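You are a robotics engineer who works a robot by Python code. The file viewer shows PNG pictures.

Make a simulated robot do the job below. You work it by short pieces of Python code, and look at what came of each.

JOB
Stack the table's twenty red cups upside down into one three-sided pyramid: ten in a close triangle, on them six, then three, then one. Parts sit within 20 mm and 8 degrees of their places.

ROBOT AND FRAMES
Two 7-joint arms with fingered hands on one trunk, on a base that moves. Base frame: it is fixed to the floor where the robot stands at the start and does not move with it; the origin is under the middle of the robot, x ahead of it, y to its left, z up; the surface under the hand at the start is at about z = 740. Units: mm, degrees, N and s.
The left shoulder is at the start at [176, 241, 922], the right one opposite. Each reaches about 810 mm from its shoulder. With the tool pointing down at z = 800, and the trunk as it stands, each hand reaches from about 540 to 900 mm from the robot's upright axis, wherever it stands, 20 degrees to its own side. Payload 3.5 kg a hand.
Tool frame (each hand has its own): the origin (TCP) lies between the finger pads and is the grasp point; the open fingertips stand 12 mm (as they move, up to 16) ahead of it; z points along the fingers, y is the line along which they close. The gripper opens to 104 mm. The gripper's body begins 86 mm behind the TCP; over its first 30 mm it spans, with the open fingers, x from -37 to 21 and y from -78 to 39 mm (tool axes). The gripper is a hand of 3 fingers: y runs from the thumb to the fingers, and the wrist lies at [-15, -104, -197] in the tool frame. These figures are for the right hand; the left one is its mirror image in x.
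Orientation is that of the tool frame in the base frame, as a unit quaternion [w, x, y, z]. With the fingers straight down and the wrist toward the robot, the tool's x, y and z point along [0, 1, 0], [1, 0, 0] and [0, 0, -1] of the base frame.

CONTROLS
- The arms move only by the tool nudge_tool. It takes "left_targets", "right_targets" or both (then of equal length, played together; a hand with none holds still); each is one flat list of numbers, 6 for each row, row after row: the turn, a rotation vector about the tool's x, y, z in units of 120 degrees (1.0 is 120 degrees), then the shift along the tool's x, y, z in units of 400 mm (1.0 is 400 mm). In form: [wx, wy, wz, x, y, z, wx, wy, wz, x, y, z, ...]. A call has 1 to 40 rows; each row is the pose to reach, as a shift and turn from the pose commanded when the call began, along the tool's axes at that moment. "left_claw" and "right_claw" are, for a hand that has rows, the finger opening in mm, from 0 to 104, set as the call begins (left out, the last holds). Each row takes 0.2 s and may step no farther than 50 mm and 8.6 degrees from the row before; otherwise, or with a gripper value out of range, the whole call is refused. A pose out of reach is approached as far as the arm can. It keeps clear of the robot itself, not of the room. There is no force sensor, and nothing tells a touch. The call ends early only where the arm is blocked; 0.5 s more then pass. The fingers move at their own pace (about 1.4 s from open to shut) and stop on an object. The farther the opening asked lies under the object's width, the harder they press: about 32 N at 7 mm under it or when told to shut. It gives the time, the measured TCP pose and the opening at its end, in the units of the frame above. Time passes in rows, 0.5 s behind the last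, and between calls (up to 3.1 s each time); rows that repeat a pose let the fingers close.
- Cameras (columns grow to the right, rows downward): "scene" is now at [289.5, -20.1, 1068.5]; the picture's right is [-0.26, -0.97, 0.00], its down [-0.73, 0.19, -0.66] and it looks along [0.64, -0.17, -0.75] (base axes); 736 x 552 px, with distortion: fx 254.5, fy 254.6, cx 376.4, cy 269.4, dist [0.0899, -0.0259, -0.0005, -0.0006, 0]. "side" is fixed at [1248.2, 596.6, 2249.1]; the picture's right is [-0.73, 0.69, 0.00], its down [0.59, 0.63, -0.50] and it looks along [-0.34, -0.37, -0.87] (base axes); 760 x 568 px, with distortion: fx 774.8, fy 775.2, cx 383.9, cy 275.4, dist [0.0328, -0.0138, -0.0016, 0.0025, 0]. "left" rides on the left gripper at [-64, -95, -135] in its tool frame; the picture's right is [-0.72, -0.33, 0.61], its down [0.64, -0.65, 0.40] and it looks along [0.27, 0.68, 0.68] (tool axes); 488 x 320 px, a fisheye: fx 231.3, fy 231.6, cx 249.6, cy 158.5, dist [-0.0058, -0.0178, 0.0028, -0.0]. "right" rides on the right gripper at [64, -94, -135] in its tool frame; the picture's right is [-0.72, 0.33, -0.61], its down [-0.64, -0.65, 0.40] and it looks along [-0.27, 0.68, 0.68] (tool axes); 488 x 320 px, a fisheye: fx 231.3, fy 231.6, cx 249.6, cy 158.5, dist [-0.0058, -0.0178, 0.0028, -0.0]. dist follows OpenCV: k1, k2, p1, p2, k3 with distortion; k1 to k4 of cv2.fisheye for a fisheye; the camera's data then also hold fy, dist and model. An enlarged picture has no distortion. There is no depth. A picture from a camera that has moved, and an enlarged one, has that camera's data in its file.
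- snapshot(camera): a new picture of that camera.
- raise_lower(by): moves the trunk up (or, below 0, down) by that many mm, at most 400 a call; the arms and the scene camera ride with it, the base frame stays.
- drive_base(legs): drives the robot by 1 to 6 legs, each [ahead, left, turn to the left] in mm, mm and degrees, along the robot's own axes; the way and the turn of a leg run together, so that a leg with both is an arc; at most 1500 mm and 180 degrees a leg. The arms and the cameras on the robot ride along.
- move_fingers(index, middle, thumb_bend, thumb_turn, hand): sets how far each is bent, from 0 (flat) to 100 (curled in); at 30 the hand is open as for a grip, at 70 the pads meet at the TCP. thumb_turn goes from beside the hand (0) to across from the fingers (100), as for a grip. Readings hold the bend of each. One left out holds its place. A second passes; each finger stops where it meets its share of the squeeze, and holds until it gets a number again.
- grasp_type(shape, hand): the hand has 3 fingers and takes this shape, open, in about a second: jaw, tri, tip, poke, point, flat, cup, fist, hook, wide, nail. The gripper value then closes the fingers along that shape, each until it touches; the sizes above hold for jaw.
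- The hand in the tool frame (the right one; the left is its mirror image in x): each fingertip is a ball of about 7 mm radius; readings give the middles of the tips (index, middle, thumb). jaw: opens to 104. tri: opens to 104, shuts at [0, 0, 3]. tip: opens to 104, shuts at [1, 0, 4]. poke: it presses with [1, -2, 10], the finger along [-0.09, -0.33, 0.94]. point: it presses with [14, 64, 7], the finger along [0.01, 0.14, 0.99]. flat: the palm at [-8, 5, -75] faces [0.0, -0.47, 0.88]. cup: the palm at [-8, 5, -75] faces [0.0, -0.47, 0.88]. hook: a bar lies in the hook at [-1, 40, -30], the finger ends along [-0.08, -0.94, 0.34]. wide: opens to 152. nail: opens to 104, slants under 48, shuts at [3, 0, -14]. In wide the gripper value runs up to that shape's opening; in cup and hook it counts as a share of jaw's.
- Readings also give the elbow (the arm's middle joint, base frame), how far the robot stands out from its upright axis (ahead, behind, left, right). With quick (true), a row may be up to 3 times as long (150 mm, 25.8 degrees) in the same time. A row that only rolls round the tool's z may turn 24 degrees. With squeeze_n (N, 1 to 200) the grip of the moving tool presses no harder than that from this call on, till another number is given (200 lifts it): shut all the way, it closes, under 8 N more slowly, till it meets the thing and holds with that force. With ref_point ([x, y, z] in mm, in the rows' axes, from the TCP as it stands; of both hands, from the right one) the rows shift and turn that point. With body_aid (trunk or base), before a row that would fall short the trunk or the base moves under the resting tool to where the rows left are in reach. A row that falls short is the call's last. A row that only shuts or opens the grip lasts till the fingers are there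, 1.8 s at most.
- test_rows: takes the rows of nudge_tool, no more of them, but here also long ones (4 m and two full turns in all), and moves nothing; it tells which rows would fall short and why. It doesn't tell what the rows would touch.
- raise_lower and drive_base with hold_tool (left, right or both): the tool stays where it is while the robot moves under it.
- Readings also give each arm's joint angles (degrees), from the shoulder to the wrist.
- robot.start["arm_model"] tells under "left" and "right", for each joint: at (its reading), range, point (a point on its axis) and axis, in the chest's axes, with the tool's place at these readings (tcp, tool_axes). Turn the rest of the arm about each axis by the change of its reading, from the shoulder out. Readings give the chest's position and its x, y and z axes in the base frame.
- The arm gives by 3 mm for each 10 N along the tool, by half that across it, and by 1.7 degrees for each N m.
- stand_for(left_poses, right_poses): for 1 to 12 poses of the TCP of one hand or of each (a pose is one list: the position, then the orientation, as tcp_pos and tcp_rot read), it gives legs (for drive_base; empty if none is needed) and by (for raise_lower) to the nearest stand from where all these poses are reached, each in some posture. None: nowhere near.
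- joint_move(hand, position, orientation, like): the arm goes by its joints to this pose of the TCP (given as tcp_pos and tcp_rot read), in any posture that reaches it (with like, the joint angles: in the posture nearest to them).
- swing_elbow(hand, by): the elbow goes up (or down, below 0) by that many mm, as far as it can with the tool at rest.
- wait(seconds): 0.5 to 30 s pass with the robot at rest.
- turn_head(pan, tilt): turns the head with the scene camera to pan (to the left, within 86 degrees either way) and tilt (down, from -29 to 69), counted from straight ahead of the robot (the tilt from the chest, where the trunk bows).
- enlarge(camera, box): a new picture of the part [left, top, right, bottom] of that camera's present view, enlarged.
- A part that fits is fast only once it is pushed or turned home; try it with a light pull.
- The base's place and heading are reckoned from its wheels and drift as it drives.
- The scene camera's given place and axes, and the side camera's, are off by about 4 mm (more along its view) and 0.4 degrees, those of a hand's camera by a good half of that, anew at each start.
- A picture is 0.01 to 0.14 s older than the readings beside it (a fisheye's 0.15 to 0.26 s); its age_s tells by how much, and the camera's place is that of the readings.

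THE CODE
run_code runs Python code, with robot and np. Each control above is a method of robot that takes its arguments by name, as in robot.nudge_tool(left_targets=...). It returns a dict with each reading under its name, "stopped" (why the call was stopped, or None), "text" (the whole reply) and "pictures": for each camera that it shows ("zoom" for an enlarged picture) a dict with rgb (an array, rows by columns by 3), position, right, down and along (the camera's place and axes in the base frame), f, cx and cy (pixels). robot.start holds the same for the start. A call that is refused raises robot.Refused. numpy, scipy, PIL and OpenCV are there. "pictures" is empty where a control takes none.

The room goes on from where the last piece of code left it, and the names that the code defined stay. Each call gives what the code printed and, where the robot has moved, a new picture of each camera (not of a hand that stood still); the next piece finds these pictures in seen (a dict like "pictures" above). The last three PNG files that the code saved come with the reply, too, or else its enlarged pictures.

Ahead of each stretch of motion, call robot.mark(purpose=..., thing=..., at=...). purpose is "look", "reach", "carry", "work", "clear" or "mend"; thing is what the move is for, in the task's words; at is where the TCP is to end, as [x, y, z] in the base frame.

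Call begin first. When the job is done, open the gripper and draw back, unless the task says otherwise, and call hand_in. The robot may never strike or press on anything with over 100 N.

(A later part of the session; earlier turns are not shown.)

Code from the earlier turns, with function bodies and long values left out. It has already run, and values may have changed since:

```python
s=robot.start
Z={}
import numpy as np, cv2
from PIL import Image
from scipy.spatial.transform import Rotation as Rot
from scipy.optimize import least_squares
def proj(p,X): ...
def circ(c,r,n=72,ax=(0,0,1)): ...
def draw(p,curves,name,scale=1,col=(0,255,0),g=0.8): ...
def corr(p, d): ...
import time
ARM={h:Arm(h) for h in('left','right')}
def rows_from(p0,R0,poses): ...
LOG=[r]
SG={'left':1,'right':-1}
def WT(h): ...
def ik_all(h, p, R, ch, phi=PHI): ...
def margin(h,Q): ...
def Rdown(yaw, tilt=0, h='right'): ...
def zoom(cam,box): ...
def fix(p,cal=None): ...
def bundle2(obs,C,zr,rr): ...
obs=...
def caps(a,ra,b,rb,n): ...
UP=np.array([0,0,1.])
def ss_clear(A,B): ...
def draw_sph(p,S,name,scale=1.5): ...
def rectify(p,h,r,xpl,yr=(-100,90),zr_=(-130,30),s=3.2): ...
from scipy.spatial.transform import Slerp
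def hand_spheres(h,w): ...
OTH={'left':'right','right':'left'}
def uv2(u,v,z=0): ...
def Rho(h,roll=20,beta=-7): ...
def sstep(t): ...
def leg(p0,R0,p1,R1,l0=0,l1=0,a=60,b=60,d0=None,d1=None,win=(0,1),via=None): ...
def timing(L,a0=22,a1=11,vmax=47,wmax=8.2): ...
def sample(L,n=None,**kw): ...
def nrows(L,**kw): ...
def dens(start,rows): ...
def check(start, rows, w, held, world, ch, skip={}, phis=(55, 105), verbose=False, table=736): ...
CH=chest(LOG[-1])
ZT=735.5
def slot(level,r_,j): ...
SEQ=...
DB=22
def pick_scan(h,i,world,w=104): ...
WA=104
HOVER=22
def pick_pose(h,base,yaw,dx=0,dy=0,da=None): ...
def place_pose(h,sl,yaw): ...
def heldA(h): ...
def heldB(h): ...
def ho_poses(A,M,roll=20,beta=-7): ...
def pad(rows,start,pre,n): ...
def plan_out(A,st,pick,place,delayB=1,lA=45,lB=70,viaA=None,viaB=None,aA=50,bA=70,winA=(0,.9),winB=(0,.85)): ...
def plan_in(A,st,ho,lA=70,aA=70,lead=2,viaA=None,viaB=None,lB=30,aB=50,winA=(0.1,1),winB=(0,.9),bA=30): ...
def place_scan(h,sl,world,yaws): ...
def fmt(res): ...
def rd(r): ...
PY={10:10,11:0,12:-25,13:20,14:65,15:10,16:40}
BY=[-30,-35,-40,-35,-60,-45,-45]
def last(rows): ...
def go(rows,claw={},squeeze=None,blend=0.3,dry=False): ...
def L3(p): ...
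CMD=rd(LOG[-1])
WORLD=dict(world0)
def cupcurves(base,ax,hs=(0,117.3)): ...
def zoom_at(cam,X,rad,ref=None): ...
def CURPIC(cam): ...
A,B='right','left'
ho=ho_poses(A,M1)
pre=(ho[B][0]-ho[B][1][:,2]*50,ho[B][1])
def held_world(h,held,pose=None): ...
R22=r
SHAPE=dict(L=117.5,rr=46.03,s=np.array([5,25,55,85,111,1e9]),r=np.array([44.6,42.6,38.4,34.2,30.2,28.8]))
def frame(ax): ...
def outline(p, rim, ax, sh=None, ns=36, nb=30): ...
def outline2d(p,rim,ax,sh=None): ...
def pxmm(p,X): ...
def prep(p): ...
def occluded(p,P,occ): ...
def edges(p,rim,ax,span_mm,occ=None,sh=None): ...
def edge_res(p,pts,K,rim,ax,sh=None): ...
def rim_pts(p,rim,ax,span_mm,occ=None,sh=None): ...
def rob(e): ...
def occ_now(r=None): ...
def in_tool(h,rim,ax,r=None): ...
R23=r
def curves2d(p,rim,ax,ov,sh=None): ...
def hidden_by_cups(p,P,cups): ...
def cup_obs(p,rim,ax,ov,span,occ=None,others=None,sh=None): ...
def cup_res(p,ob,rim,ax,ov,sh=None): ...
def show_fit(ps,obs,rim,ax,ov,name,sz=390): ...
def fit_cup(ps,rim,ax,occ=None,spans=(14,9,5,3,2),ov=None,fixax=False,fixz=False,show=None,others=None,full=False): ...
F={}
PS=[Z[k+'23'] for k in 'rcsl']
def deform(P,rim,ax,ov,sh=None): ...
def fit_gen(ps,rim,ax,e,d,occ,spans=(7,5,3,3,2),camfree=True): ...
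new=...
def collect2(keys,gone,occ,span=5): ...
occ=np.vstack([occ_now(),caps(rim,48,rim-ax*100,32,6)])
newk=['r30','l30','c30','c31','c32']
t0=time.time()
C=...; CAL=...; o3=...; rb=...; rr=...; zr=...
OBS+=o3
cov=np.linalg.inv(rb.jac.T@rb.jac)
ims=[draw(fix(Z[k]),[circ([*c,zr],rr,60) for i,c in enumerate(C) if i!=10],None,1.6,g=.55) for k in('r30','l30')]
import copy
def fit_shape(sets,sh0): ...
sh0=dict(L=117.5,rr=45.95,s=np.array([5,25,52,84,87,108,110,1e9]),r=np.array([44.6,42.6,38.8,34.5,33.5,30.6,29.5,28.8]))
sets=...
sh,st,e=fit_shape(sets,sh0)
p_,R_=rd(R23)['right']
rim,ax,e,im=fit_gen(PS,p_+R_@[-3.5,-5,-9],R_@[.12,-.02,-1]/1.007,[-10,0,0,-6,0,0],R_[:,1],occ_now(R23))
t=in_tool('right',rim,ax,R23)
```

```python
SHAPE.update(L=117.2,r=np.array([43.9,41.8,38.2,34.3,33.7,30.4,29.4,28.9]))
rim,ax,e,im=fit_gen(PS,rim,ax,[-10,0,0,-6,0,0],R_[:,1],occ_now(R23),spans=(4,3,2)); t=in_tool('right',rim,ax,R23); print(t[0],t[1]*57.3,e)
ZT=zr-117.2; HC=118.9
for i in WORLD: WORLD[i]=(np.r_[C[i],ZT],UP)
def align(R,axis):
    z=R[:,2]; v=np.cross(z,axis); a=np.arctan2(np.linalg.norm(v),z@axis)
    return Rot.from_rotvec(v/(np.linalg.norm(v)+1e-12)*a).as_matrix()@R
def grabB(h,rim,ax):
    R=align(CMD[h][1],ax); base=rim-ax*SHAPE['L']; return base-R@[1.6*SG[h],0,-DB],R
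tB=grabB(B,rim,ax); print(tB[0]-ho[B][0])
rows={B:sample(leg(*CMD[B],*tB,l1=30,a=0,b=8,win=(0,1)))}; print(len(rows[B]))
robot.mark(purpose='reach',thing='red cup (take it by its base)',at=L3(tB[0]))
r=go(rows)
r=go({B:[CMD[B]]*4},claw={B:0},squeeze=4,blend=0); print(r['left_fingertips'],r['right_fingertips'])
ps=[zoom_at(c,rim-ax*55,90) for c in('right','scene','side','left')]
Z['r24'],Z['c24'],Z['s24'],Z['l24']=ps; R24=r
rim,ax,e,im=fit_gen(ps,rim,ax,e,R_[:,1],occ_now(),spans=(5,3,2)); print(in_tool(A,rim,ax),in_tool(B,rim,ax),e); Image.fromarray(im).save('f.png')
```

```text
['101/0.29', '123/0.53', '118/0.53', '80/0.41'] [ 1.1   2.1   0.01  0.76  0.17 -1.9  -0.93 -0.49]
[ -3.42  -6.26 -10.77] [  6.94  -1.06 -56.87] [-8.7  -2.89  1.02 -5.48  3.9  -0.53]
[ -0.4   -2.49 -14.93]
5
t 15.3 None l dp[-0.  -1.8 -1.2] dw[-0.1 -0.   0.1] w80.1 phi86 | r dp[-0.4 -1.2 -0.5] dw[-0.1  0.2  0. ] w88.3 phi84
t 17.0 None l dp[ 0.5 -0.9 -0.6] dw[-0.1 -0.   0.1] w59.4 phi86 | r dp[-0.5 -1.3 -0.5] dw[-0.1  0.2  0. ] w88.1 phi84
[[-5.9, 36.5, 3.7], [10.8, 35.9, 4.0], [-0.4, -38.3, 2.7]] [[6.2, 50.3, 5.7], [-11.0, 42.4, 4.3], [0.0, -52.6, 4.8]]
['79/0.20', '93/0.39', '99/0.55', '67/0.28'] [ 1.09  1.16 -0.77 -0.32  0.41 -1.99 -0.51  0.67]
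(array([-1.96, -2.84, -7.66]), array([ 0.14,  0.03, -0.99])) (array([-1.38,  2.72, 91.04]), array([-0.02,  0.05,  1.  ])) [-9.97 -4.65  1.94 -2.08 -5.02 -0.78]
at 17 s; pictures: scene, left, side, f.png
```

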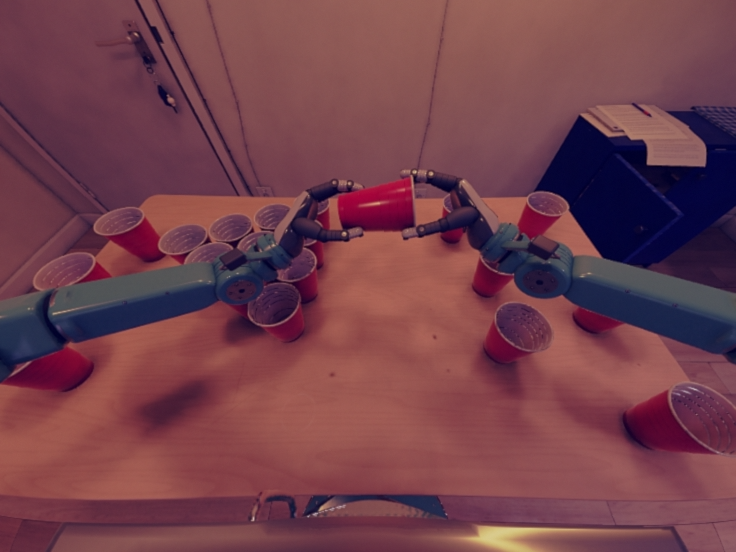

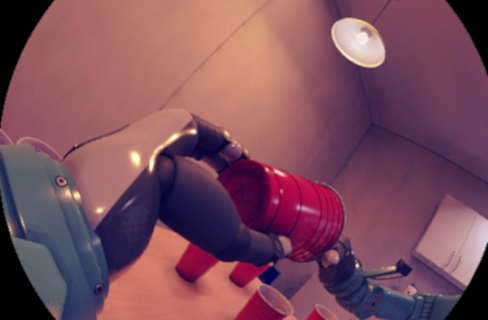

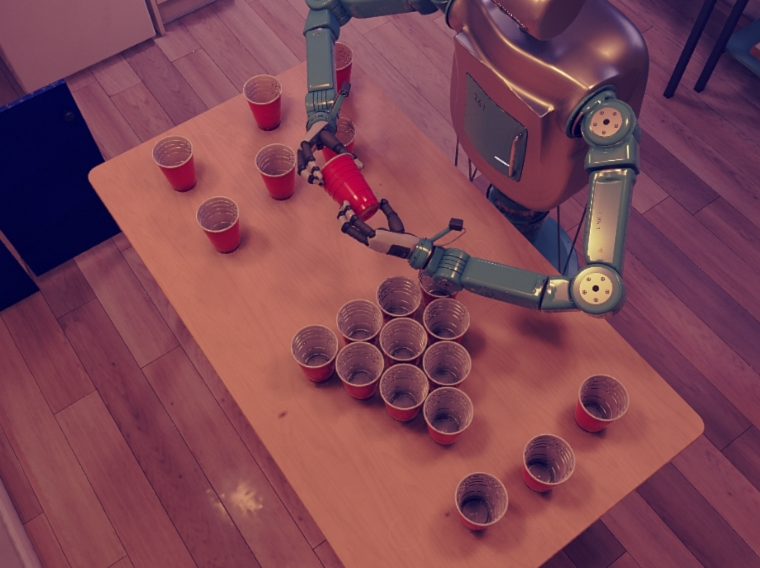

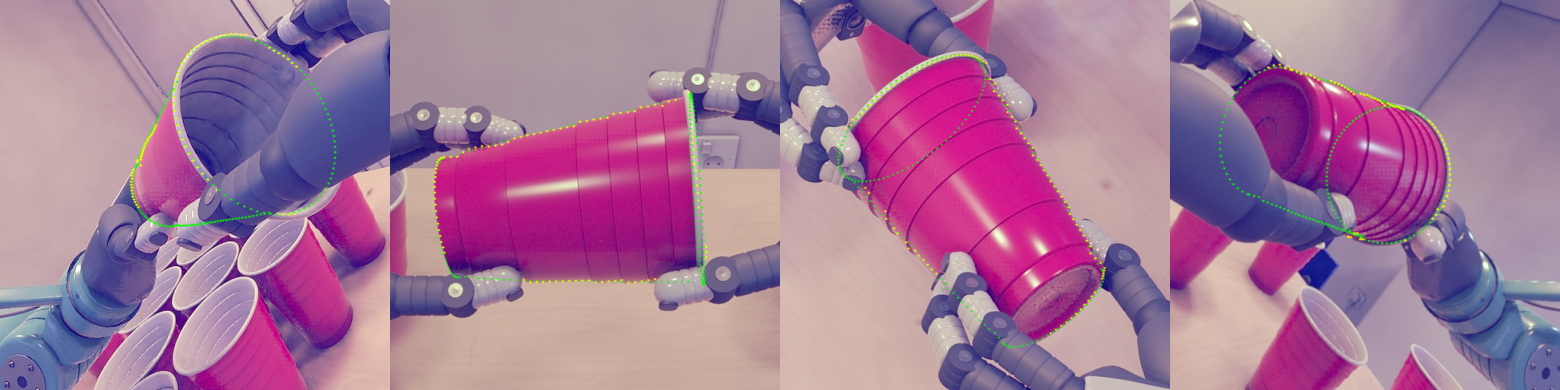

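```python
open('/workdir/cyc.py','w').write('''
DA=12.2; TUBE=1.7
def pick_pose(h,base,yaw,dx=0,dy=0,da=None):
    R=Rdown(yaw); return base+[0,0,HC-(da or DA)]-R@[2.2*SG[h]+dx,dy,0],R
def place_meas(h,sl,yaw,rimT,axT,gap=0):
    R0=Rdown(yaw); a=R0@axT; v=np.cross(a,-UP); R=Rot.from_rotvec(v/(np.linalg.norm(v)+1e-12)*np.arctan2(np.linalg.norm(v),a@-UP)).as_matrix()@R0
    return sl+[0,0,TUBE+gap]-R@rimT,R
def held_from(rimT,axT): return (rimT-axT*SHAPE['L'],axT,25)
def in_cmd(h,rim,ax):
    p,R=CMD[h]; return R.T@(rim-p),R.T@ax
''')
exec(open('/workdir/cyc.py').read())
_go=go
def go(rows,claw={},squeeze=None,blend=0.2,dry=False): return _go(rows,claw,squeeze,blend,dry)
HB=in_cmd(B,rim,ax); print(HB)
k=0; sl=slot(*SEQ[k][2]); pl=place_meas(B,sl,BY[k],*HB); pk=pick_pose(A,WORLD[11][0],PY[11])
rows=plan_out(A,CMD,pk,pl)
print(len(rows[A]),fmt(check(CMD,rows,{A:WA,B:62},{B:held_from(*HB)},WORLD,CH,skip={A:(11,)})))
robot.mark(purpose='carry',thing='red cup',at=L3(pl[0]))
r=go(rows,claw={A:104}); print(r['left_fingertips'],r['right_fingertips'])
p_,R_=CMD[B]; rim=p_+R_@HB[0]; ax=R_@HB[1]
ps=[zoom_at(c,rim-ax*55,90) for c in('left','scene','side','right')]
Z['l25'],Z['c25'],Z['s25'],Z['r25']=ps; R25=r
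rim,ax,e,im=fit_gen(ps[:3],rim,ax,[0]*6,R_[:,1],occ_now(),spans=(9,5,3,2)); print(in_cmd(B,rim,ax),rim-sl,ax*57.3,e); Image.fromarray(im).save('f.png')
```

```text
(array([-0.55,  3.23, 91.74]), array([-0.02,  0.05,  1.  ]))
19 rjoint:31@3.0/367 rarm:14@1.0/16 ljoint:19@19.0/564 lhand:25@0.5/0 larm:41@0.5/0 cupX:39@4.5
TEST: right hand would fall short: row 12, 13, 14, 15, 16, 17, 18, 19 (row 12: joint 3, 7 at its end (1 is at the shoulder); short by 20.0 mm and 7.0 degrees; another posture of the arm reaches the last pose; with body_aid the robot looks for a place from which the rows are in reach)
left fingertips at the last pose, as now bent (base frame): [[873.0, -187.0, 848.0], [882.0, -172.0, 848.0], [812.0, -145.0, 853.0]]
right fingertips at the last pose, as now bent (base frame): [[908.0, -353.0, 840.0], [900.0, -370.0, 841.0], [805.0, -359.0, 840.0]]
Traceback (most recent call last):
  File "code39", line 21, in <module>
    r=go(rows,claw={A:104}); print(r['left_fingertips'],r['right_fingertips'])
  File "code39", line 15, in go
    def go(rows,claw={},squeeze=None,blend=0.2,dry=False): return _go(rows,claw,squeeze,blend,dry)
                                                                  ~~~^^^^^^^^^^^^^^^^^^^^^^^^^^^^^
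RuntimeError: rows would fall short
at 17 s; pictures: scene, side
```

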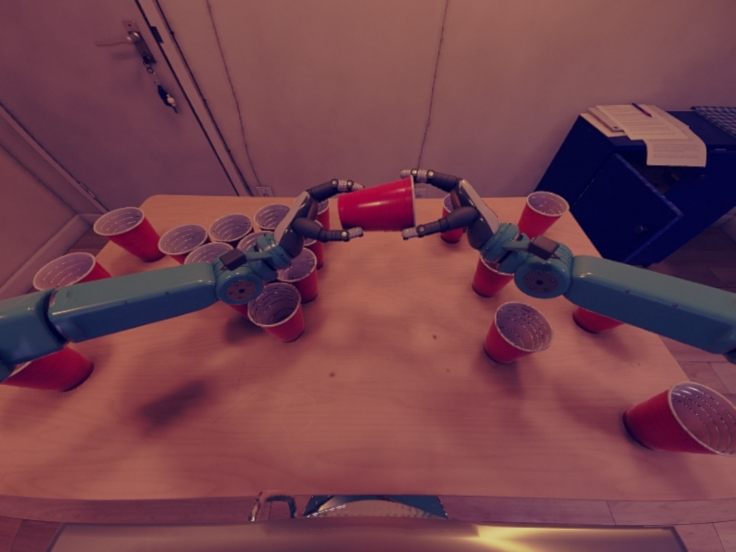

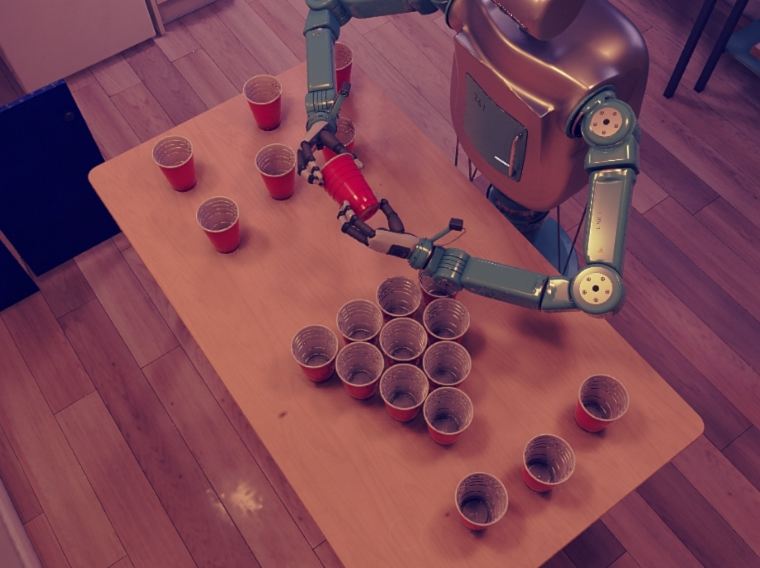

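```python
open('/workdir/trk.py','w').write('''
def track(h,q,start,rows,ch,sub=3,lam=0.02,k0=0.0,Wt=np.ones(7),ls=200.):
    arm=ARM[h]; q=np.array(q,float); out=[]; prev=start; els=[]; errs=[]
    for p,R in rows:
        rv=Rot.from_matrix(prev[1].T@R).as_rotvec()
        for s_ in range(1,sub+1):
            pt=prev[0]+(p-prev[0])*s_/sub; Rt=prev[1]@Rot.from_rotvec(rv*s_/sub).as_matrix()
            for it in range(3):
                t,Rc,P,Ax=arm.fk(q,ch); dR=Rt@Rc.T; w=.5*np.array([dR[2,1]-dR[1,2],dR[0,2]-dR[2,0],dR[1,0]-dR[0,1]])
                e=np.r_[(pt-t)/ls,w]; J=np.vstack([np.cross(Ax,t-P).T/ls,Ax.T])*Wt
                dq=Wt*(J.T@np.linalg.solve(J@J.T+lam**2*np.eye(6),e))
                q=np.clip(q+np.degrees(dq),arm.rng[:,0],arm.rng[:,1])
        t,Rc,P,Ax=arm.fk(q,ch); out.append(q.copy()); els.append(P[3]); errs.append(np.linalg.norm(t-p)); prev=(p,R)
    return np.array(out),np.array(els),np.array(errs)
''')
exec(open('/workdir/trk.py').read())
np.set_printoptions(precision=1)
# replay of the move to the meeting place
st=rd(R22); LA=leg(*st[A],*ho[A],l0=33,a=70,b=30,d0=UP,win=(.1,1)); LB=leg(*st[B],*pre,a=60,d0=[1,0.1,0],b=40,win=(0,1))
for h,L in((A,LA),(B,LB)):
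    q,el,er=track(h,R22[h+'_joint angles'],st[h],sample(L,15),CH); print(h,q[-1],R23[h+'_joint angles'])
for h in(A,B):
    q,el,er=track(h,LOG[-1][h+'_joint angles'],CMD[h],rows[h],CH); print(h);print(q[::2].round(0))
```

```text
right [ 65.7  54.2 -76.8 113.1  74.1  18.9  64.6] [65.4, 54.4, -76.4, 113.4, 74.6, 18.4, 64.1]
left [ 75.8  59.7 -89.7 113.2  73.   26.5  70.1] [73.0, 59.5, -86.3, 113.0, 71.3, 25.1, 71.2]
right
[[  66.   54.  -77.  113.   74.   19.   65.]
 [  71.   60.  -81.  113.   67.   20.   75.]
 [  89.   64.  -95.  112.   54.   11.   90.]
 [ 117.   59. -123.  107.   43.    8.  106.]
 [ 134.   46. -144.  100.   40.    8.  115.]
 [ 141.   32. -147.   92.   29.   10.  132.]
 [ 141.   21. -147.   84.   -1.   12.  163.]
 [ 137.   11. -147.   75.  -16.   14.  172.]
 [ 129.    9. -147.   68.  -17.   12.  172.]
 [ 126.    9. -147.   66.  -16.   11.  172.]]
left
[[  68.   48.  -86.  107.   70.   30.   70.]
 [  70.   49.  -86.  107.   70.   28.   70.]
 [  78.   51.  -88.  108.   69.   13.   71.]
 [  94.   48.  -98.  106.   66.    1.   75.]
 [ 118.   37. -120.  100.   74.   -2.   76.]
 [ 139.   11. -147.   91.   71.   10.  100.]
 [ 143.   -6. -147.   79.   32.   16.  148.]
 [ 135.  -17. -147.   59.   -7.   27.  172.]
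 [ 125.  -18. -147.   52.  -12.   24.  172.]
 [ 122.  -19. -147.   53.  -10.   21.  172.]]
at 17 s; pictures: none, as the robot has not moved
```

```python
for z in (1022,1140,1260):
  for u in (350,400):
    for roll in (20,-20,-40,-60,-90):
        H_=ho_poses('right',uv2(u,-80,z),roll); o=[]
        for ph in (60,85):
            Q,Q2,el,d=ik_all('right',*H_['right'],CH,np.array([float(ph)])); o.append(str(Q[0].round(0).astype(int)))
        if u==350 or z==1022: print(z,u,roll,round(d),*o)
```

```text
1022 350 20 368 [ 41  45 -44 113 157  -7 -29] [  68   55  -80  113 -104  -21 -117]
1022 350 -20 335 [ 48  48 -41 121  65 -31 104] [ 78  58 -80 121  40 -12 142]
1022 350 -40 342 [ 55  47 -42 120  75 -45 117] [ 85  58 -80 120  78 -23 126]
1022 350 -60 364 [ 62  46 -44 114  87 -57 127] [ 90  55 -81 114 101 -36 125]
1022 350 -90 414 [ 71  41 -48 101 105 -72 139] [ 95  49 -82 101 125 -54 130]
1022 400 20 414 [ 49  41 -48 101 162 -12 -32] [  73   49  -82  101 -118  -21  -99]
1022 400 -20 384 [ 55  44 -46 109  75 -30  93] [ 82  53 -81 109  72  -9 111]
1022 400 -40 392 [ 62  43 -47 107  81 -44 108] [ 87  52 -82 107  94 -23 109]
1022 400 -60 414 [ 68  41 -48 101  92 -57 119] [ 92  49 -82 101 110 -38 114]
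1022 400 -90 464 [ 77  36 -52  86 107 -75 131] [ 97  42 -83  86 129 -59 122]
1140 350 20 336 [ 56  48 -42 121  63 -12  81] [  87   58  -80  121  -64  -12 -141]
1140 350 -20 326 [ 67  49 -41 123  70 -42 117] [ 99  59 -80 123  68 -21 132]
1140 350 -40 345 [ 75  47 -43 119  83 -55 127] [105  57 -81 119  94 -32 128]
1140 350 -60 375 [ 82  45 -46 111  96 -65 136] [110  54 -82 111 113 -44 129]
1140 350 -90 429 [ 89  40 -50  96 114 -79 148] [112  47 -83  96 134 -63 136]
1260 350 20 344 [ 78  47 -43 119  64 -23  96] [108  57 -81 119   1  -8 172]
1260 350 -20 359 [ 91  46 -45 115  82 -51 121] [120  56 -82 115  94 -29 123]
1260 350 -40 387 [ 98  44 -47 108  95 -62 130] [125  52 -83 108 112 -42 124]
1260 350 -60 422 [104  41 -50  99 107 -73 138] [127  48 -84  99 127 -55 129]
1260 350 -90 476 [109  34 -54  82 122 -86 151] [127  40 -84  82 143 -74 139]
at 17 s; pictures: none, as the robot has not moved
```

```python
open('/workdir/plan4.py','w').write('''
_leg0=leg if '_leg0' not in globals() else _leg0
def leg(p0,R0,p1,R1,bump=None,**kw):
    P,F,_,_=_leg0(p0,R0,p1,R1,**kw); rv=Rot.from_matrix(R0.T@R1).as_rotvec()
    Rs=Rot.from_matrix(R0)*Rot.from_rotvec(np.outer(F,rv))
    if bump is not None: Rs=Rs*Rot.from_rotvec(np.outer(4*F*(1-F),np.radians(bump)))
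    return P,Rs
def timing(L,a0=22,a1=11,vmax=47,wmax=8.2):
    P,Rs=L; dp=np.linalg.norm(np.diff(P,axis=0),axis=1); dth=np.degrees((Rs[:-1].inv()*Rs[1:]).magnitude())
    e=np.maximum(dp,dth*vmax/wmax); s=np.r_[0,np.cumsum(e)]; sm=(s[1:]+s[:-1])/2
    v=np.minimum(vmax,np.minimum(np.sqrt(2*a0*sm+4),np.sqrt(2*a1*(s[-1]-sm)+4)))
    return np.r_[0,np.cumsum(e/v+1e-9)]
def sample(L,n=None,**kw):
    P,Rs=L; T=timing(L,**kw); n=n or max(1,int(np.ceil(T[-1]))); tt=np.minimum(np.linspace(0,T[-1],n+1)[1:],T[-1])
    M=Slerp(T,Rs)(tt).as_matrix(); X=np.stack([np.interp(tt,T,P[:,j]) for j in range(3)],1)
    return list(zip(X,M))
def plan_out(A,st,pick,place,delayB=1,oA={},oB={}):
    B=OTH[A]; rows={}
    LA=leg(*st[A],*pick,**{**dict(l0=22,l1=45,a=50,b=70,win=(0,.9)),**oA}) if pick is not None else None
    LB=leg(*st[B],place[0]+[0,0,HOVER],place[1],**{**dict(l0=0,l1=70,a=25,b=60,win=(0,.85)),**oB}) if place is not None else None
    n=max(nrows(LA) if LA else 0,nrows(LB)+delayB if LB else 0)
    rows[A]=pad(sample(LA,n),st[A],1,n+1) if LA else [st[A]]*(n+1)
    rows[B]=pad(sample(LB,n-delayB),st[B],1+delayB,n+1) if LB else [st[B]]*(n+1)
    return rows
def plan_in(A,st,ho,lead=2,oA={},oB={}):
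    B=OTH[A]
    LA=leg(*st[A],*ho[A],**{**dict(l0=60,l1=0,a=80,b=30,d0=UP,win=(.08,1)),**oA}); LB=leg(*st[B],*ho[B],**{**dict(l0=30,l1=20,a=50,b=50,d0=UP,win=(0,.92)),**oB})
    nA=nrows(LA,a0=16,a1=22); n=max(nA+lead,nrows(LB,a1=18)+1)
    return {A:pad(sample(LA,n-lead,a0=16,a1=22),st[A],0,n),B:pad(sample(LB,n-1,a1=18),st[B],1,n)}
def qsum(h,q,el,er): return f"{h[0]} q{q[-1].round(0).astype(int).tolist()} m{margin(h,q).min():.0f} step{np.abs(np.diff(q,axis=0)).max():.0f} q6max{q[:,5].max():.0f} elz{el[:,2].min():.0f} err{er.max():.0f}"
''')
exec(open('/workdir/plan4.py').read())
from scipy.optimize import minimize
best={}
for h,end,kw in((A,pk,dict(l0=22,l1=45,a=50,b=70,win=(0,.9))),(B,(pl[0]+[0,0,HOVER],pl[1]),dict(l0=0,l1=70,a=25,b=60,win=(0,.85)))):
    q0=LOG[-1][h+'_joint angles']; out=[]
    for bx in range(-30,31,10):
        for bz in range(-30,31,10):
            rw=sample(leg(*CMD[h],*end,bump=[bx,0,bz],**kw)); q,el,er=track(h,q0,CMD[h],rw,CH,sub=2)
            out.append((np.abs(np.diff(np.vstack([q0,q]),axis=0)).sum(),bx,bz,len(rw),qsum(h,q,el,er)))
    out.sort(); [print(np.round(o[0]),*o[1:]) for o in out[:8]]
```

```text
356.0 -20 -20 19 r q[91, 27, -87, 55, 67, -49, 28] m29 step12 q6max21 elz1027 err0
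384.0 0 30 19 r q[92, 27, -89, 55, 68, -48, 28] m27 step11 q6max21 elz1028 err0
414.0 0 20 18 r q[105, 24, -120, 55, 90, -36, 32] m27 step15 q6max21 elz1027 err0
479.0 0 -20 18 r q[126, 9, -147, 66, -16, 11, 172] m0 step17 q6max22 elz1027 err196
485.0 0 -10 17 r q[126, 9, -147, 66, -16, 11, 172] m0 step17 q6max21 elz1027 err196
487.0 -10 -30 19 r q[126, 9, -147, 66, -16, 11, 172] m0 step22 q6max23 elz1028 err196
491.0 10 0 17 r q[126, 9, -147, 66, -16, 11, 172] m0 step16 q6max24 elz1027 err196
496.0 10 10 17 r q[126, 9, -147, 66, -16, 11, 172] m0 step18 q6max21 elz1027 err196
410.0 0 -10 18 l q[93, -4, -89, 40, 68, -54, 27] m19 step17 q6max27 elz1016 err0
469.0 10 20 19 l q[122, -19, -147, 53, -10, 21, 172] m0 step15 q6max30 elz1017 err161
470.0 10 30 20 l q[122, -19, -147, 53, -10, 21, 172] m0 step15 q6max34 elz1016 err161
478.0 0 30 20 l q[122, -19, -147, 53, -10, 21, 172] m0 step19 q6max30 elz1013 err161
482.0 10 10 18 l q[122, -19, -147, 53, -10, 21, 172] m0 step15 q6max29 elz1018 err161
486.0 20 10 19 l q[122, -19, -147, 53, -10, 21, 172] m0 step11 q6max40 elz1019 err161
489.0 20 0 18 l q[122, -19, -147, 53, -10, 21, 172] m0 step12 q6max37 elz1020 err161
493.0 20 20 19 l q[122, -19, -147, 53, -10, 21, 172] m0 step12 q6max43 elz1018 err161
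at 17 s; pictures: none, as the robot has not moved
```

```python
open('/workdir/plan5.py','w').write('''
def swivel_of(h,P,ch):
    S=P[1];u=P[5]-S;u=u/np.linalg.norm(u); a=np.array([0,0,-1.])+u*u[2]; a/=np.linalg.norm(a); b=np.cross(u,a)*SG[h]; e=P[3]-S
    return np.degrees(np.arctan2(e@b,e@a))
def legJ(h,q0,p0,R0,p1,R1,ph1,ch,**kw):
    # as leg, but the turn is the one that evenly moving wrist joints give
    P,F,_,_=_leg0(p0,R0,p1,R1,**kw); i0=np.where(F<=0)[0][-1]; i1=np.where(F>=1)[0][0]
    qa=track(h,q0,(p0,R0),[(P[i0],R0)],ch,sub=6)[0][-1]; ph0=swivel_of(h,ARM[h].fk(qa,ch)[2],ch)
    qb=ik_all(h,P[i1],R1,ch,np.array([float(ph1)]))[0][0]; M=[]; x=qa[:4].copy()
    for i in range(len(P)):
        if i<=i0: M.append(R0); continue
        if i>=i1: M.append(R1); continue
        f=F[i]; qw=qa[4:]+(qb[4:]-qa[4:])*f
        def res(x):
            t,R,J,_=ARM[h].fk(np.r_[x,qw],ch); return np.r_[t-P[i],3*(swivel_of(h,J,ch)-ph0-(ph1-ph0)*f)]
        for it in range(3):
            r0=res(x); Jm=np.stack([(res(x+e)-r0)/.01 for e in np.eye(4)*.01],1); x=x-np.linalg.solve(Jm,r0)
        M.append(ARM[h].fk(np.r_[x,qw],ch)[1])
    return P,Rot.from_matrix(np.array(M))
''')
exec(open('/workdir/plan5.py').read())
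rng=np.random.default_rng(0); LL={}
for h,end,kw in((A,pk,dict(l0=22,l1=45,a=50,b=70,win=(0,.9))),(B,(pl[0]+[0,0,HOVER],pl[1]),dict(l0=0,l1=70,a=25,b=60,win=(0,.85)))):
    q0=np.array(LOG[-1][h+'_joint angles'])
    for ph in (60,75,90):
        LL[h,ph]=L=legJ(h,q0,*CMD[h],*end,ph,CH,**kw); rw=sample(L); q,el,er=track(h,q0,CMD[h],rw,CH)
        pert=[track(h,q0+rng.normal(0,1.5,7),CMD[h],rw,CH,lam=l,sub=s_,Wt=np.exp(rng.normal(0,.15,7)))[0][-1,[2,5]].round(0).tolist() for l,s_ in((.01,2),(.03,1),(.05,2),(.1,2),(.02,4))]
        print(ph,len(rw),qsum(h,q,el,er),pert)
```

```text
60 18 r q[83, 25, -69, 55, 55, -56, 23] m29 step14 q6max21 elz1019 err0 [[-75.0, -54.0], [-76.0, -53.0], [-75.0, -54.0], [-75.0, -54.0], [-76.0, -53.0]]
75 17 r q[89, 27, -82, 55, 64, -51, 27] m29 step11 q6max21 elz1028 err0 [[-92.0, -47.0], [-86.0, -50.0], [-86.0, -49.0], [-88.0, -49.0], [-93.0, -47.0]]
90 17 r q[97, 26, -102, 55, 77, -43, 31] m30 step11 q6max21 elz1028 err0 [[-107.0, -41.0], [-111.0, -39.0], [-105.0, -42.0], [-93.0, -47.0], [-98.0, -45.0]]
60 19 l q[91, -4, -83, 40, 62, -56, 26] m19 step15 q6max28 elz1011 err0 [[-86.0, -55.0], [-88.0, -54.0], [-89.0, -54.0], [-86.0, -55.0], [-147.0, -32.0]]
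75 18 l q[95, -4, -95, 40, 73, -52, 28] m19 step15 q6max28 elz1014 err0 [[-93.0, -52.0], [-85.0, -55.0], [-96.0, -51.0], [-93.0, -52.0], [-90.0, -53.0]]
90 18 l q[100, -5, -109, 40, 86, -46, 29] m18 step15 q6max28 elz1015 err0 [[-115.0, -44.0], [-113.0, -45.0], [-107.0, -47.0], [-112.0, -45.0], [-111.0, -45.0]]
at 17 s; pictures: none, as the robot has not moved
```

```python
LA,LB=LL[A,75],LL[B,75]; n=max(nrows(LA),nrows(LB)+1)
rows={A:pad(sample(LA,n),CMD[A],1,n+1),B:pad(sample(LB,n-1),CMD[B],2,n+1)}
print(len(rows[A]),fmt(check(CMD,rows,{A:WA,B:62},{B:held_from(*HB)},WORLD,CH,skip={A:(11,)},phis=(65,95))))
def branch_ok(h,rows):
    p,R=rows[-1]; Wc=p+R@WT(h); axw=R@np.array([0,.6,.8]); ok=[]
    for a in(100,-100):
        Rr=Rot.from_rotvec(axw*a/2,degrees=True).as_matrix(); ex=[(Wc+Rr@(p-Wc),Rr@R),(Wc+Rr@Rr@(p-Wc),Rr@Rr@R)]
        ok.append(robot.test_rows(**{h+'_targets':rows_from(*CMD[h],rows+ex)})['text'].split('\n')[0][:150])
    return ok
oks=[branch_ok(h,rows[h]) for h in(A,B)]; print(oks)
assert all('every row' in t for o in oks for t in o)
robot.mark(purpose='carry',thing='red cup',at=L3(pl[0]))
r=go(rows,claw={A:104}); print(r['left_fingertips'],r['right_fingertips'],r['left_joint angles'],r['right_joint angles'])
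p_,R_=CMD[B]; rim=p_+R_@HB[0]; ax=R_@HB[1]
ps=[zoom_at(c,rim-ax*55,90) for c in('left','scene','side','right')]
Z['l25'],Z['c25'],Z['s25'],Z['r25']=ps; R25=r
rim,ax,e,im=fit_gen(ps[:3],rim,ax,[0]*6,R_[:,1],occ_now(),spans=(9,5,3,2)); print(in_cmd(B,rim,ax),rim-sl,ax*57.3,e); Image.fromarray(im).save('f.png')
```

```text
20 rjoint:30@4.0/363 rarm:44@0.5/16 ljoint:19@20.0/564 lhand:25@0.5/0 cupX:34@4.5
[['every row is in reach', 'every row is in reach'], ['every row is in reach', 'every row is in reach']]
t 22.5 None l dp[0.9 0.4 0.1] dw[ 0.  -0.4 -0.1] w58.8 phi88 | r dp[0.5 1.7 0.9] dw[ 0.  -0.2  0. ] w103.5 phi79
[[-5.9, 36.5, 3.7], [10.8, 34.9, 4.4], [-0.9, -37.5, 3.3]] [[5.9, 57.8, 3.5], [-11.0, 59.0, 3.6], [0.1, -59.9, 1.7]] [93.6, -3.2, -91.0, 40.8, 69.0, -53.0, 27.4] [86.8, 26.3, -78.0, 55.2, 60.9, -52.8, 26.2]
['77/0.28', '126/0.36', '78/0.23'] [ 0.5  0.9 -0.  -0.7 -0.2 -0.6]
(array([ 2. ,  3.8, 89.9]), array([-0.,  0.,  1.])) [ 2.2  1.9 25.6] [ -0.7  -0.2 -57.3] [ -4.6   0.1   0.1 -11.7  -3.9   6.3]
at 22 s; pictures: scene, right, left, side, f.png
```

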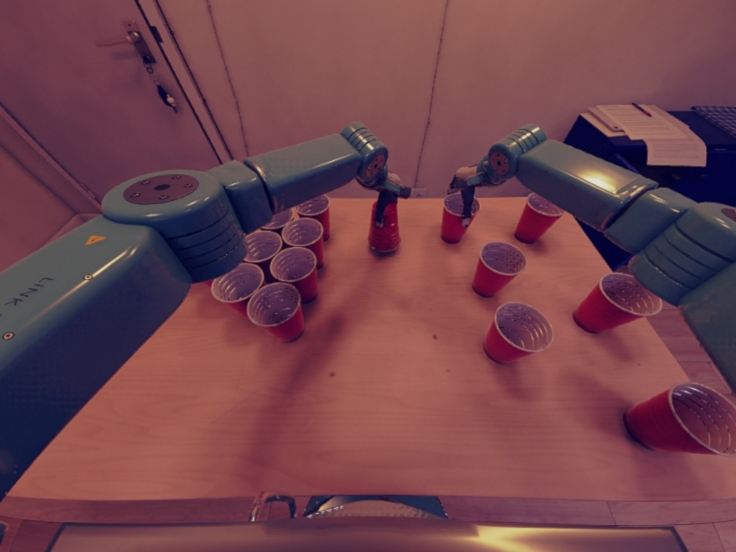

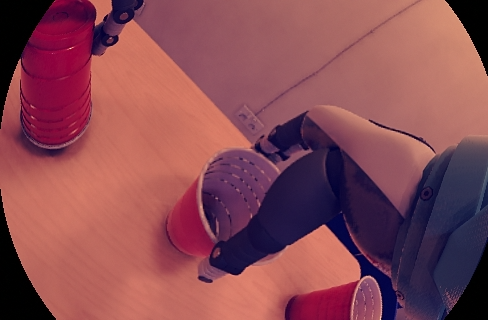

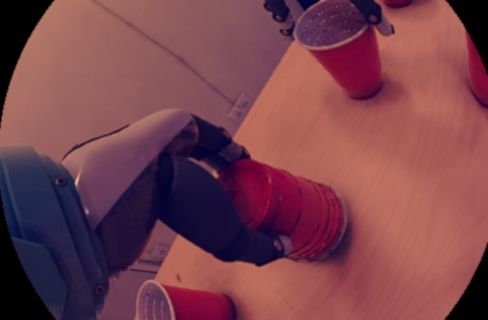

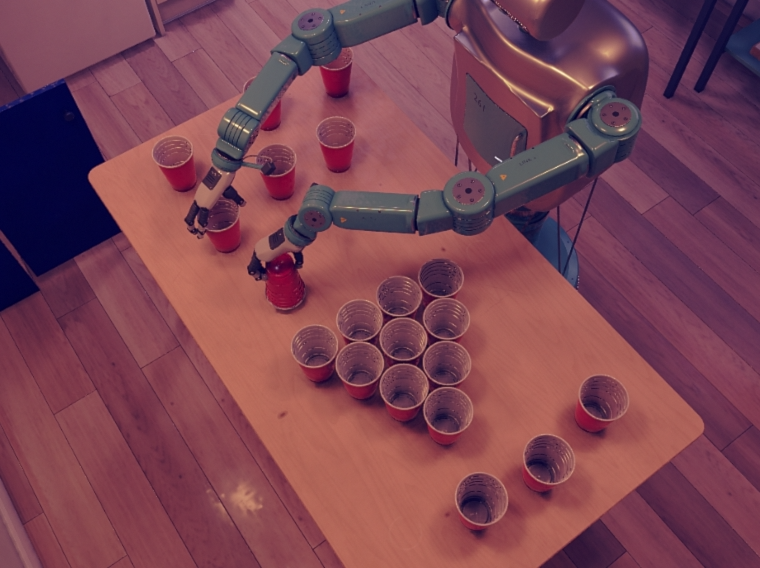

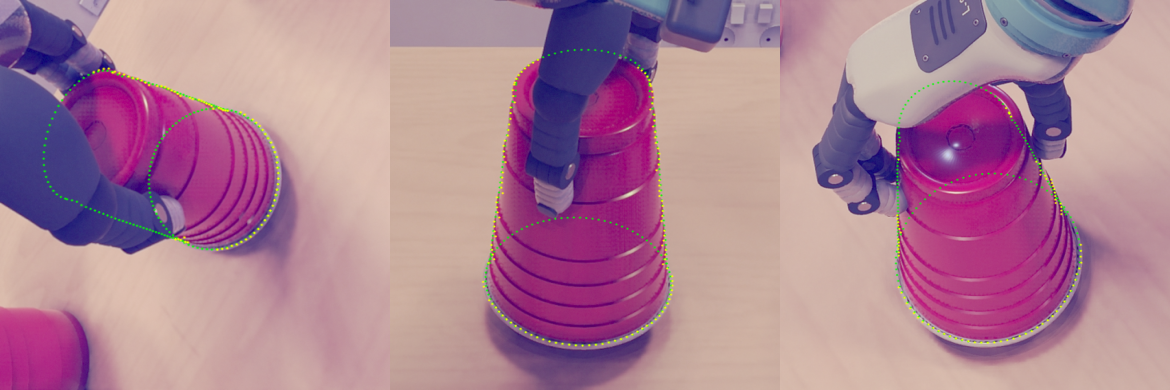

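```python
src=open('/workdir/fit2.py').read()
src=src.replace("    i=S.argmax(1); ok=(S.max(1)>1)","""    m3=K==3; toward=proj(p,P[m3]-ax*3)-uv[m3]; sg=-np.sign((toward*n[m3]).sum(1)); adj=np.abs((toward*n[m3]).sum(1))>0.25*scr[m3[~m]]*3
    scl=scr[m3[~m]][:,None,None]; no=(n[m3]*sg[:,None])[:,None]; q=Q[m3]-no*scl*TUBE_V; w=np.maximum(1.5,.45*scl)*no
    S[m3]=np.where((f(p['_red'],q-2*w)>1.0)&(f(p['_red'],q+2*w)<.95)&adj[:,None],f(p['_red'],q-w)-f(p['_red'],q+w),0)/.2
    i=S.argmax(1); ok=(S.max(1)>1)""").replace("    if span>9: ok&=m\n","    if span>7: ok&=K<4\n")
src=src.replace("def deform(P,rim,ax,ov,sh=None):","TUBE_V=1.7\ndef _deform_old(P,rim,ax,ov,sh=None):")
open('/workdir/fit2.py','w').write(src); exec(src)
p_,R_=CMD[B]; rim=p_+R_@HB[0]; ax=R_@HB[1]
for sub in ([0,1,2],[0,1,2,3],[1,2,3]):
    r_,a_,e,im=fit_gen([ps[i] for i in sub],rim,ax,[0]*6,R_[:,1],occ_now(),spans=(7,4,3,2)); print(in_cmd(B,r_,a_),r_-sl,a_*57.3,e)
    if len(sub)==4: Image.fromarray(im).save('f.png'); keep=(r_,a_,e)
draw(fix(ps[1]),[curves2d(fix(ps[1]),keep[0],keep[1],(keep[2],R_[:,1]))[2]],'a.png',1.6,g=.55);draw(fix(ps[2]),[curves2d(fix(ps[2]),keep[0],keep[1],(keep[2],R_[:,1]))[2]],'b.png',1.6,g=.55)
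```

```text
['64/0.27', '119/0.31', '63/0.11'] [ 0.5  1.  -0.  -0.6 -0.5 -0.5]
(array([ 2.1,  4.3, 91.2]), array([-0.,  0.,  1.])) [ 2.6  1.8 24.2] [ -0.5  -0.3 -57.3] [-5.9 -1.4  0.3 -8.7 -1.8  5.5]
['63/0.27', '119/0.35', '62/0.15', '99/0.21'] [ 0.5  0.6  0.4 -0.1 -0.6 -0.6 -0.5 -0.8]
(array([ 1.8,  4.8, 92.2]), array([-0. ,  0.1,  1. ])) [ 2.8  1.4 23.2] [  0.   -0.1 -57.3] [-6.6 -1.6  0.6 -3.4  1.9  0.2]
['120/0.32', '61/0.09', '102/0.19'] [ 0.3  0.2 -0.6 -0.4 -0.8 -0.5]
(array([ 1.8,  4.7, 92.6]), array([-0. ,  0.1,  1. ])) [ 2.7  1.4 22.8] [  0.   -0.3 -57.3] [-6.4 -1.7  0.4 -2.8  1.7  0.2]
at 22 s; pictures: f.png, a.png, b.png
```

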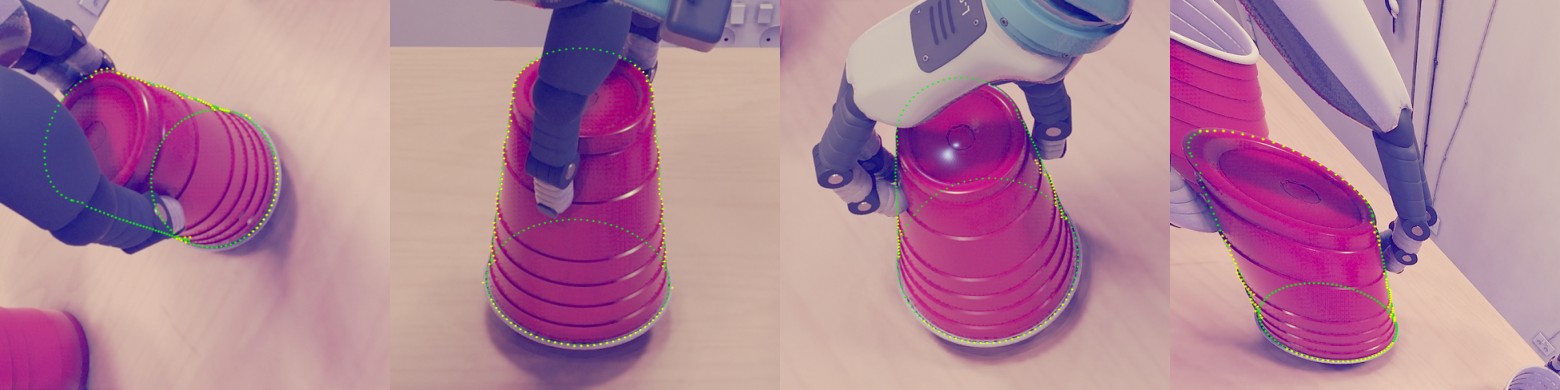

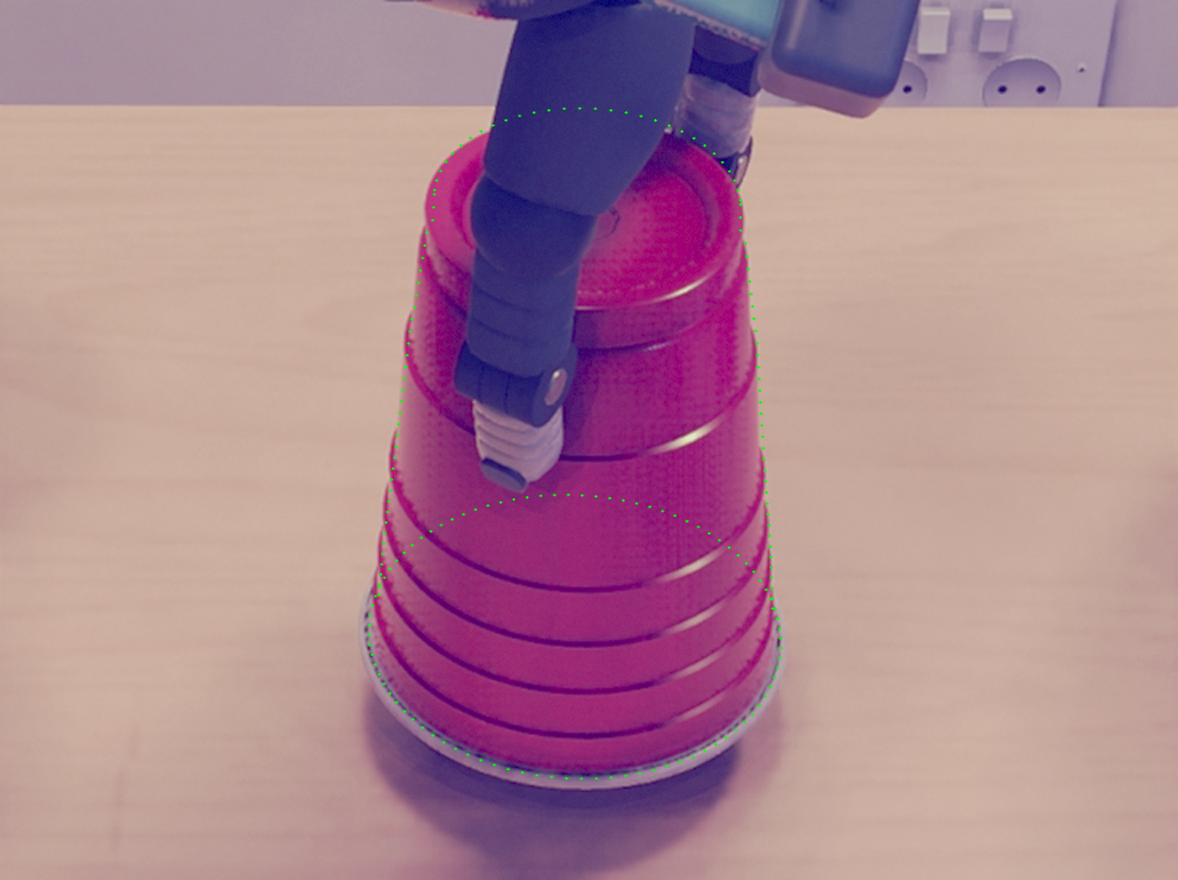

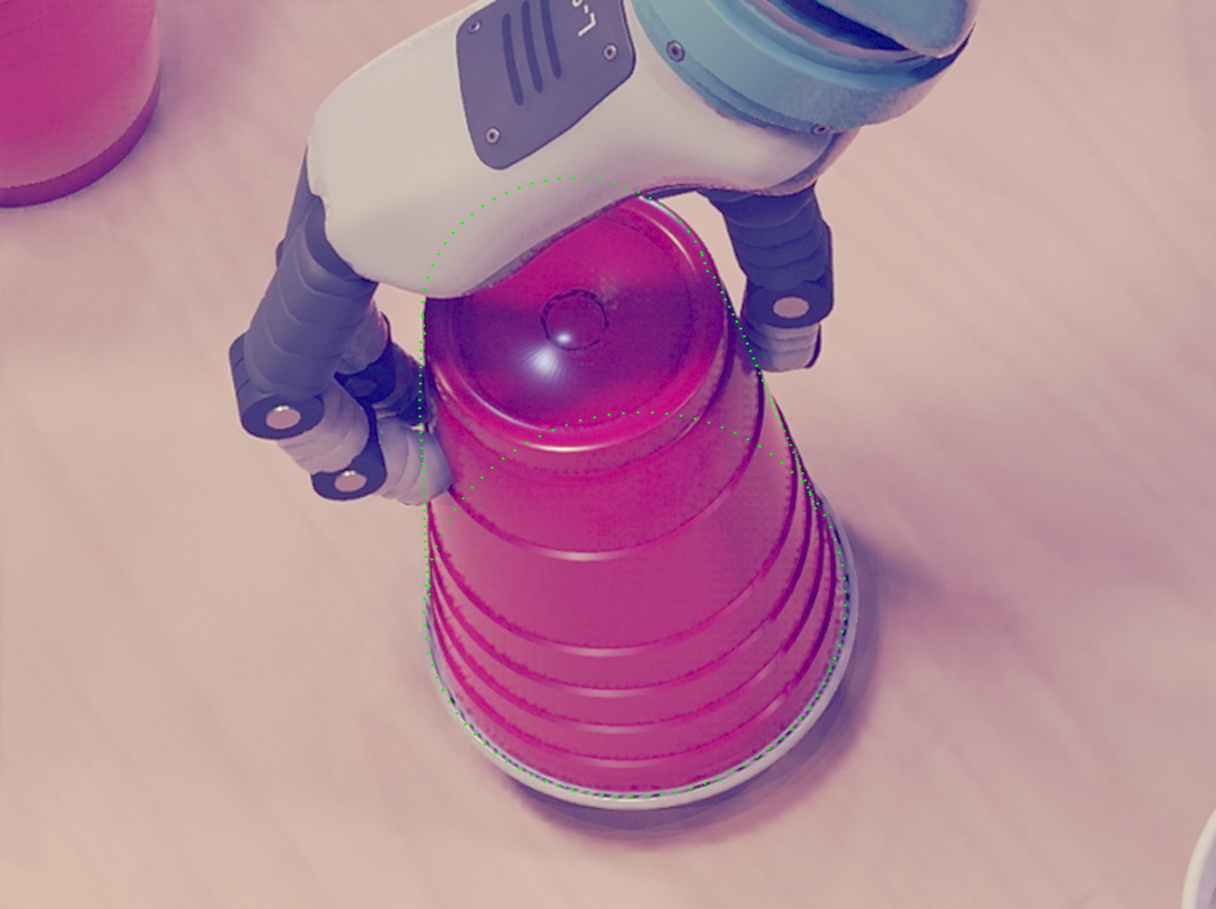

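```python
src=open('/workdir/fit2.py').read()
src=src.replace("q=Q[m3]-no*scl*TUBE_V;","q=Q[m3]-no*scl*(1.7+0.9*np.clip(-2*((p['position']-rim)@ax)/np.linalg.norm(p['position']-rim),0,1));")
open('/workdir/fit2.py','w').write(src); exec(src)
open('/workdir/fit3.py','w').write('''
def deform(P,rim,ax,ov,sh=None):
    if ov is None: return P
    e,d=ov; sh=sh or SHAPE; d1=d-ax*(d@ax); d1=d1/np.linalg.norm(d1); d2=np.cross(ax,d1); X=P-rim
    w=np.clip(1+(X@ax)/sh['L'],0,1)
    return P+np.outer((e[0]+e[1]*(w-.5))/100*(X@d1),d1)+np.outer(e[2]/100*(X@d2),d2)
def fit3(ps,rim,ax,d=None,e0=0,occ=None,others=None,spans=(7,4,2.5,2),upright=False,z=None,sz=390,csig=.7):
    ps0=[fix(prep(p)) for p in ps]; e=np.array([e0,0,0.]); dc=np.zeros((len(ps),2)); rim=np.array(rim,float); ax=np.array(ax,float); ax/=np.linalg.norm(ax)
    if z is not None: rim[2]=z
    free=[0,1]+([2] if z is None else [])+([] if upright else [3,4])+([5,6,7] if d is not None else [])
    cc=lambda p,c: corr(p,[c[0],c[1],0,0,0,0])
    for sp in spans:
        pp=[cc(p,c) for p,c in zip(ps0,dc)]; OV=lambda e_: None if d is None else (e_,d)
        obs=[cup_obs(p,rim,ax,OV(e),sp,occ,others) for p in pp]; u,v=frame(ax); scale=max(.5,sp/4); x=np.zeros(8); nf=len(free); n=nf+2*len(ps)
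        def un(x):
            a=ax+(x[3]*u+x[4]*v)/100; return rim+x[:3],a/np.linalg.norm(a),OV(e+x[5:8])
        for it in range(3):
            H=np.eye(n)*1e-3; g=np.zeros(n)
            for j,(p,o) in enumerate(zip(ps0,obs)):
                if len(o[0])<4: continue
                pc=cc(p,dc[j]); r0=cup_res(pc,o,*un(x)); J=np.zeros((len(r0),n))
                for a_,k_ in enumerate(free):
                    y=x.copy(); y[k_]+=.05; J[:,a_]=(cup_res(pc,o,*un(y))-r0)/.05
                for a_ in(0,1):
                    c2=dc[j].copy(); c2[a_]+=.05; J[:,nf+2*j+a_]=(cup_res(cc(p,c2),o,*un(x))-r0)/.05
                J[np.abs(J).max(1)>6]=0; w=1/(scale**2+r0**2)/4; H+=J.T@(J*w[:,None]); g+=J.T@(w*r0)
            pr=np.zeros(n); mu=np.zeros(n)
            for a_,k_ in enumerate(free):
                if k_>=5: pr[a_]=1/[6,1.5,1.][k_-5]**2; mu[a_]=e[k_-5]+x[k_]-(e0 if k_==5 else 0)
                else: pr[a_]=1/15**2; mu[a_]=x[k_]
            pr[nf:]=1/csig**2; mu[nf:]=dc.ravel(); H+=np.diag(pr); g+=pr*mu
            st_=-np.linalg.solve(H,g); x[free]+=st_[:nf]; dc=dc+st_[nf:].reshape(-1,2)
        rim,ax,ov=un(x); e=e+x[5:8]
    pp=[cc(p,c) for p,c in zip(ps0,dc)]; sd=np.sqrt(np.diag(np.linalg.inv(H)))[:nf]
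    info=(f"sq{e.round(1)} " if d is not None else '')+' '.join(f"{p['cam'][:2]}{len(o[0])}/{np.median(np.abs(cup_res(p,o,rim,ax,ov))) if len(o[0]) else 0:.2f}" for p,o in zip(pp,obs))+f" dc{np.abs(dc).max():.1f} sd{sd[:5].round(1)}"
    return dict(rim=rim,ax=ax,e=e,info=info,im=show_fit(pp,obs,rim,ax,ov,None,sz),dc=dc)
_PIC={}
def CURPIC(cam):
    key=(cam,len(LOG))
    if key not in _PIC:
        for k in [k for k in _PIC if k[1]!=len(LOG)]: del _PIC[k]
        _PIC[key]=robot.snapshot(camera=cam)['pictures'][cam]
    return _PIC[key]
def views(cams,X,rad=88):
    out=[]
    for c in cams:
        p=fix(dict(CURPIC(c),cam=c)); v=X-p['position']; H,W=p['rgb'].shape[:2]
        if v@p['along']/np.linalg.norm(v)<.45: continue
        u=proj(p,X)[0]
        if not(12<u[0]<W-12 and 12<u[1]<H-12): continue
        out.append(zoom_at(c,X,rad))
    return out
def save_rows(ims,name='f.png'):
    W=max(i.shape[1] for i in ims); Image.fromarray(np.vstack([np.pad(i,((0,0),(0,W-i.shape[1]),(0,0))) for i in ims])).save(name)
def tilt(ax): return np.degrees(np.arccos(min(1,abs(ax[2]))))
''')
exec(open('/workdir/fit3.py').read())
t0=time.time()
fB=fit3(ps,rim,ax,R_[:,1],-4,occ_now(),sz=330); print(in_cmd(B,fB['rim'],fB['ax']),fB['rim']-sl,fB['ax']*57.3,fB['info'],time.time()-t0)
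b=WORLD[11][0]; pa=views(('right','scene','side','left'),b+[0,0,65])
fA=fit3(pa,b+[0,0,117.2],UP,None,0,occ_now(),spans=(4,2.5,2),sz=330); print(in_cmd(A,fA['rim'],fA['ax']),fA['rim']-b,fA['ax']*57.3,fA['info'],time.time()-t0)
save_rows([fB['im'],fA['im']])
```

```text
(array([ 2.2,  4.5, 92.2]), array([-0.,  0.,  1.])) [ 2.8  1.8 23.3] [ -0.    0.2 -57.3] sq[-4.9 -0.3  0.6] le63/0.29 sc121/0.29 si60/0.16 ri100/0.24 dc0.7 sd[0.4 0.4 0.4 0.4 0.5] 1.8787715435028076
(array([-4.2, -1.4, -8.2]), array([-0.,  0., -1.])) [ -1.3  -1.7 115. ] [ 0.1 -0.1 57.3] ri104/0.42 sc118/0.29 si107/0.30 le129/0.47 dc1.3 sd[0.4 0.4 0.4 0.2 0.2] 15.68276071548462
at 22 s; pictures: f.png
```

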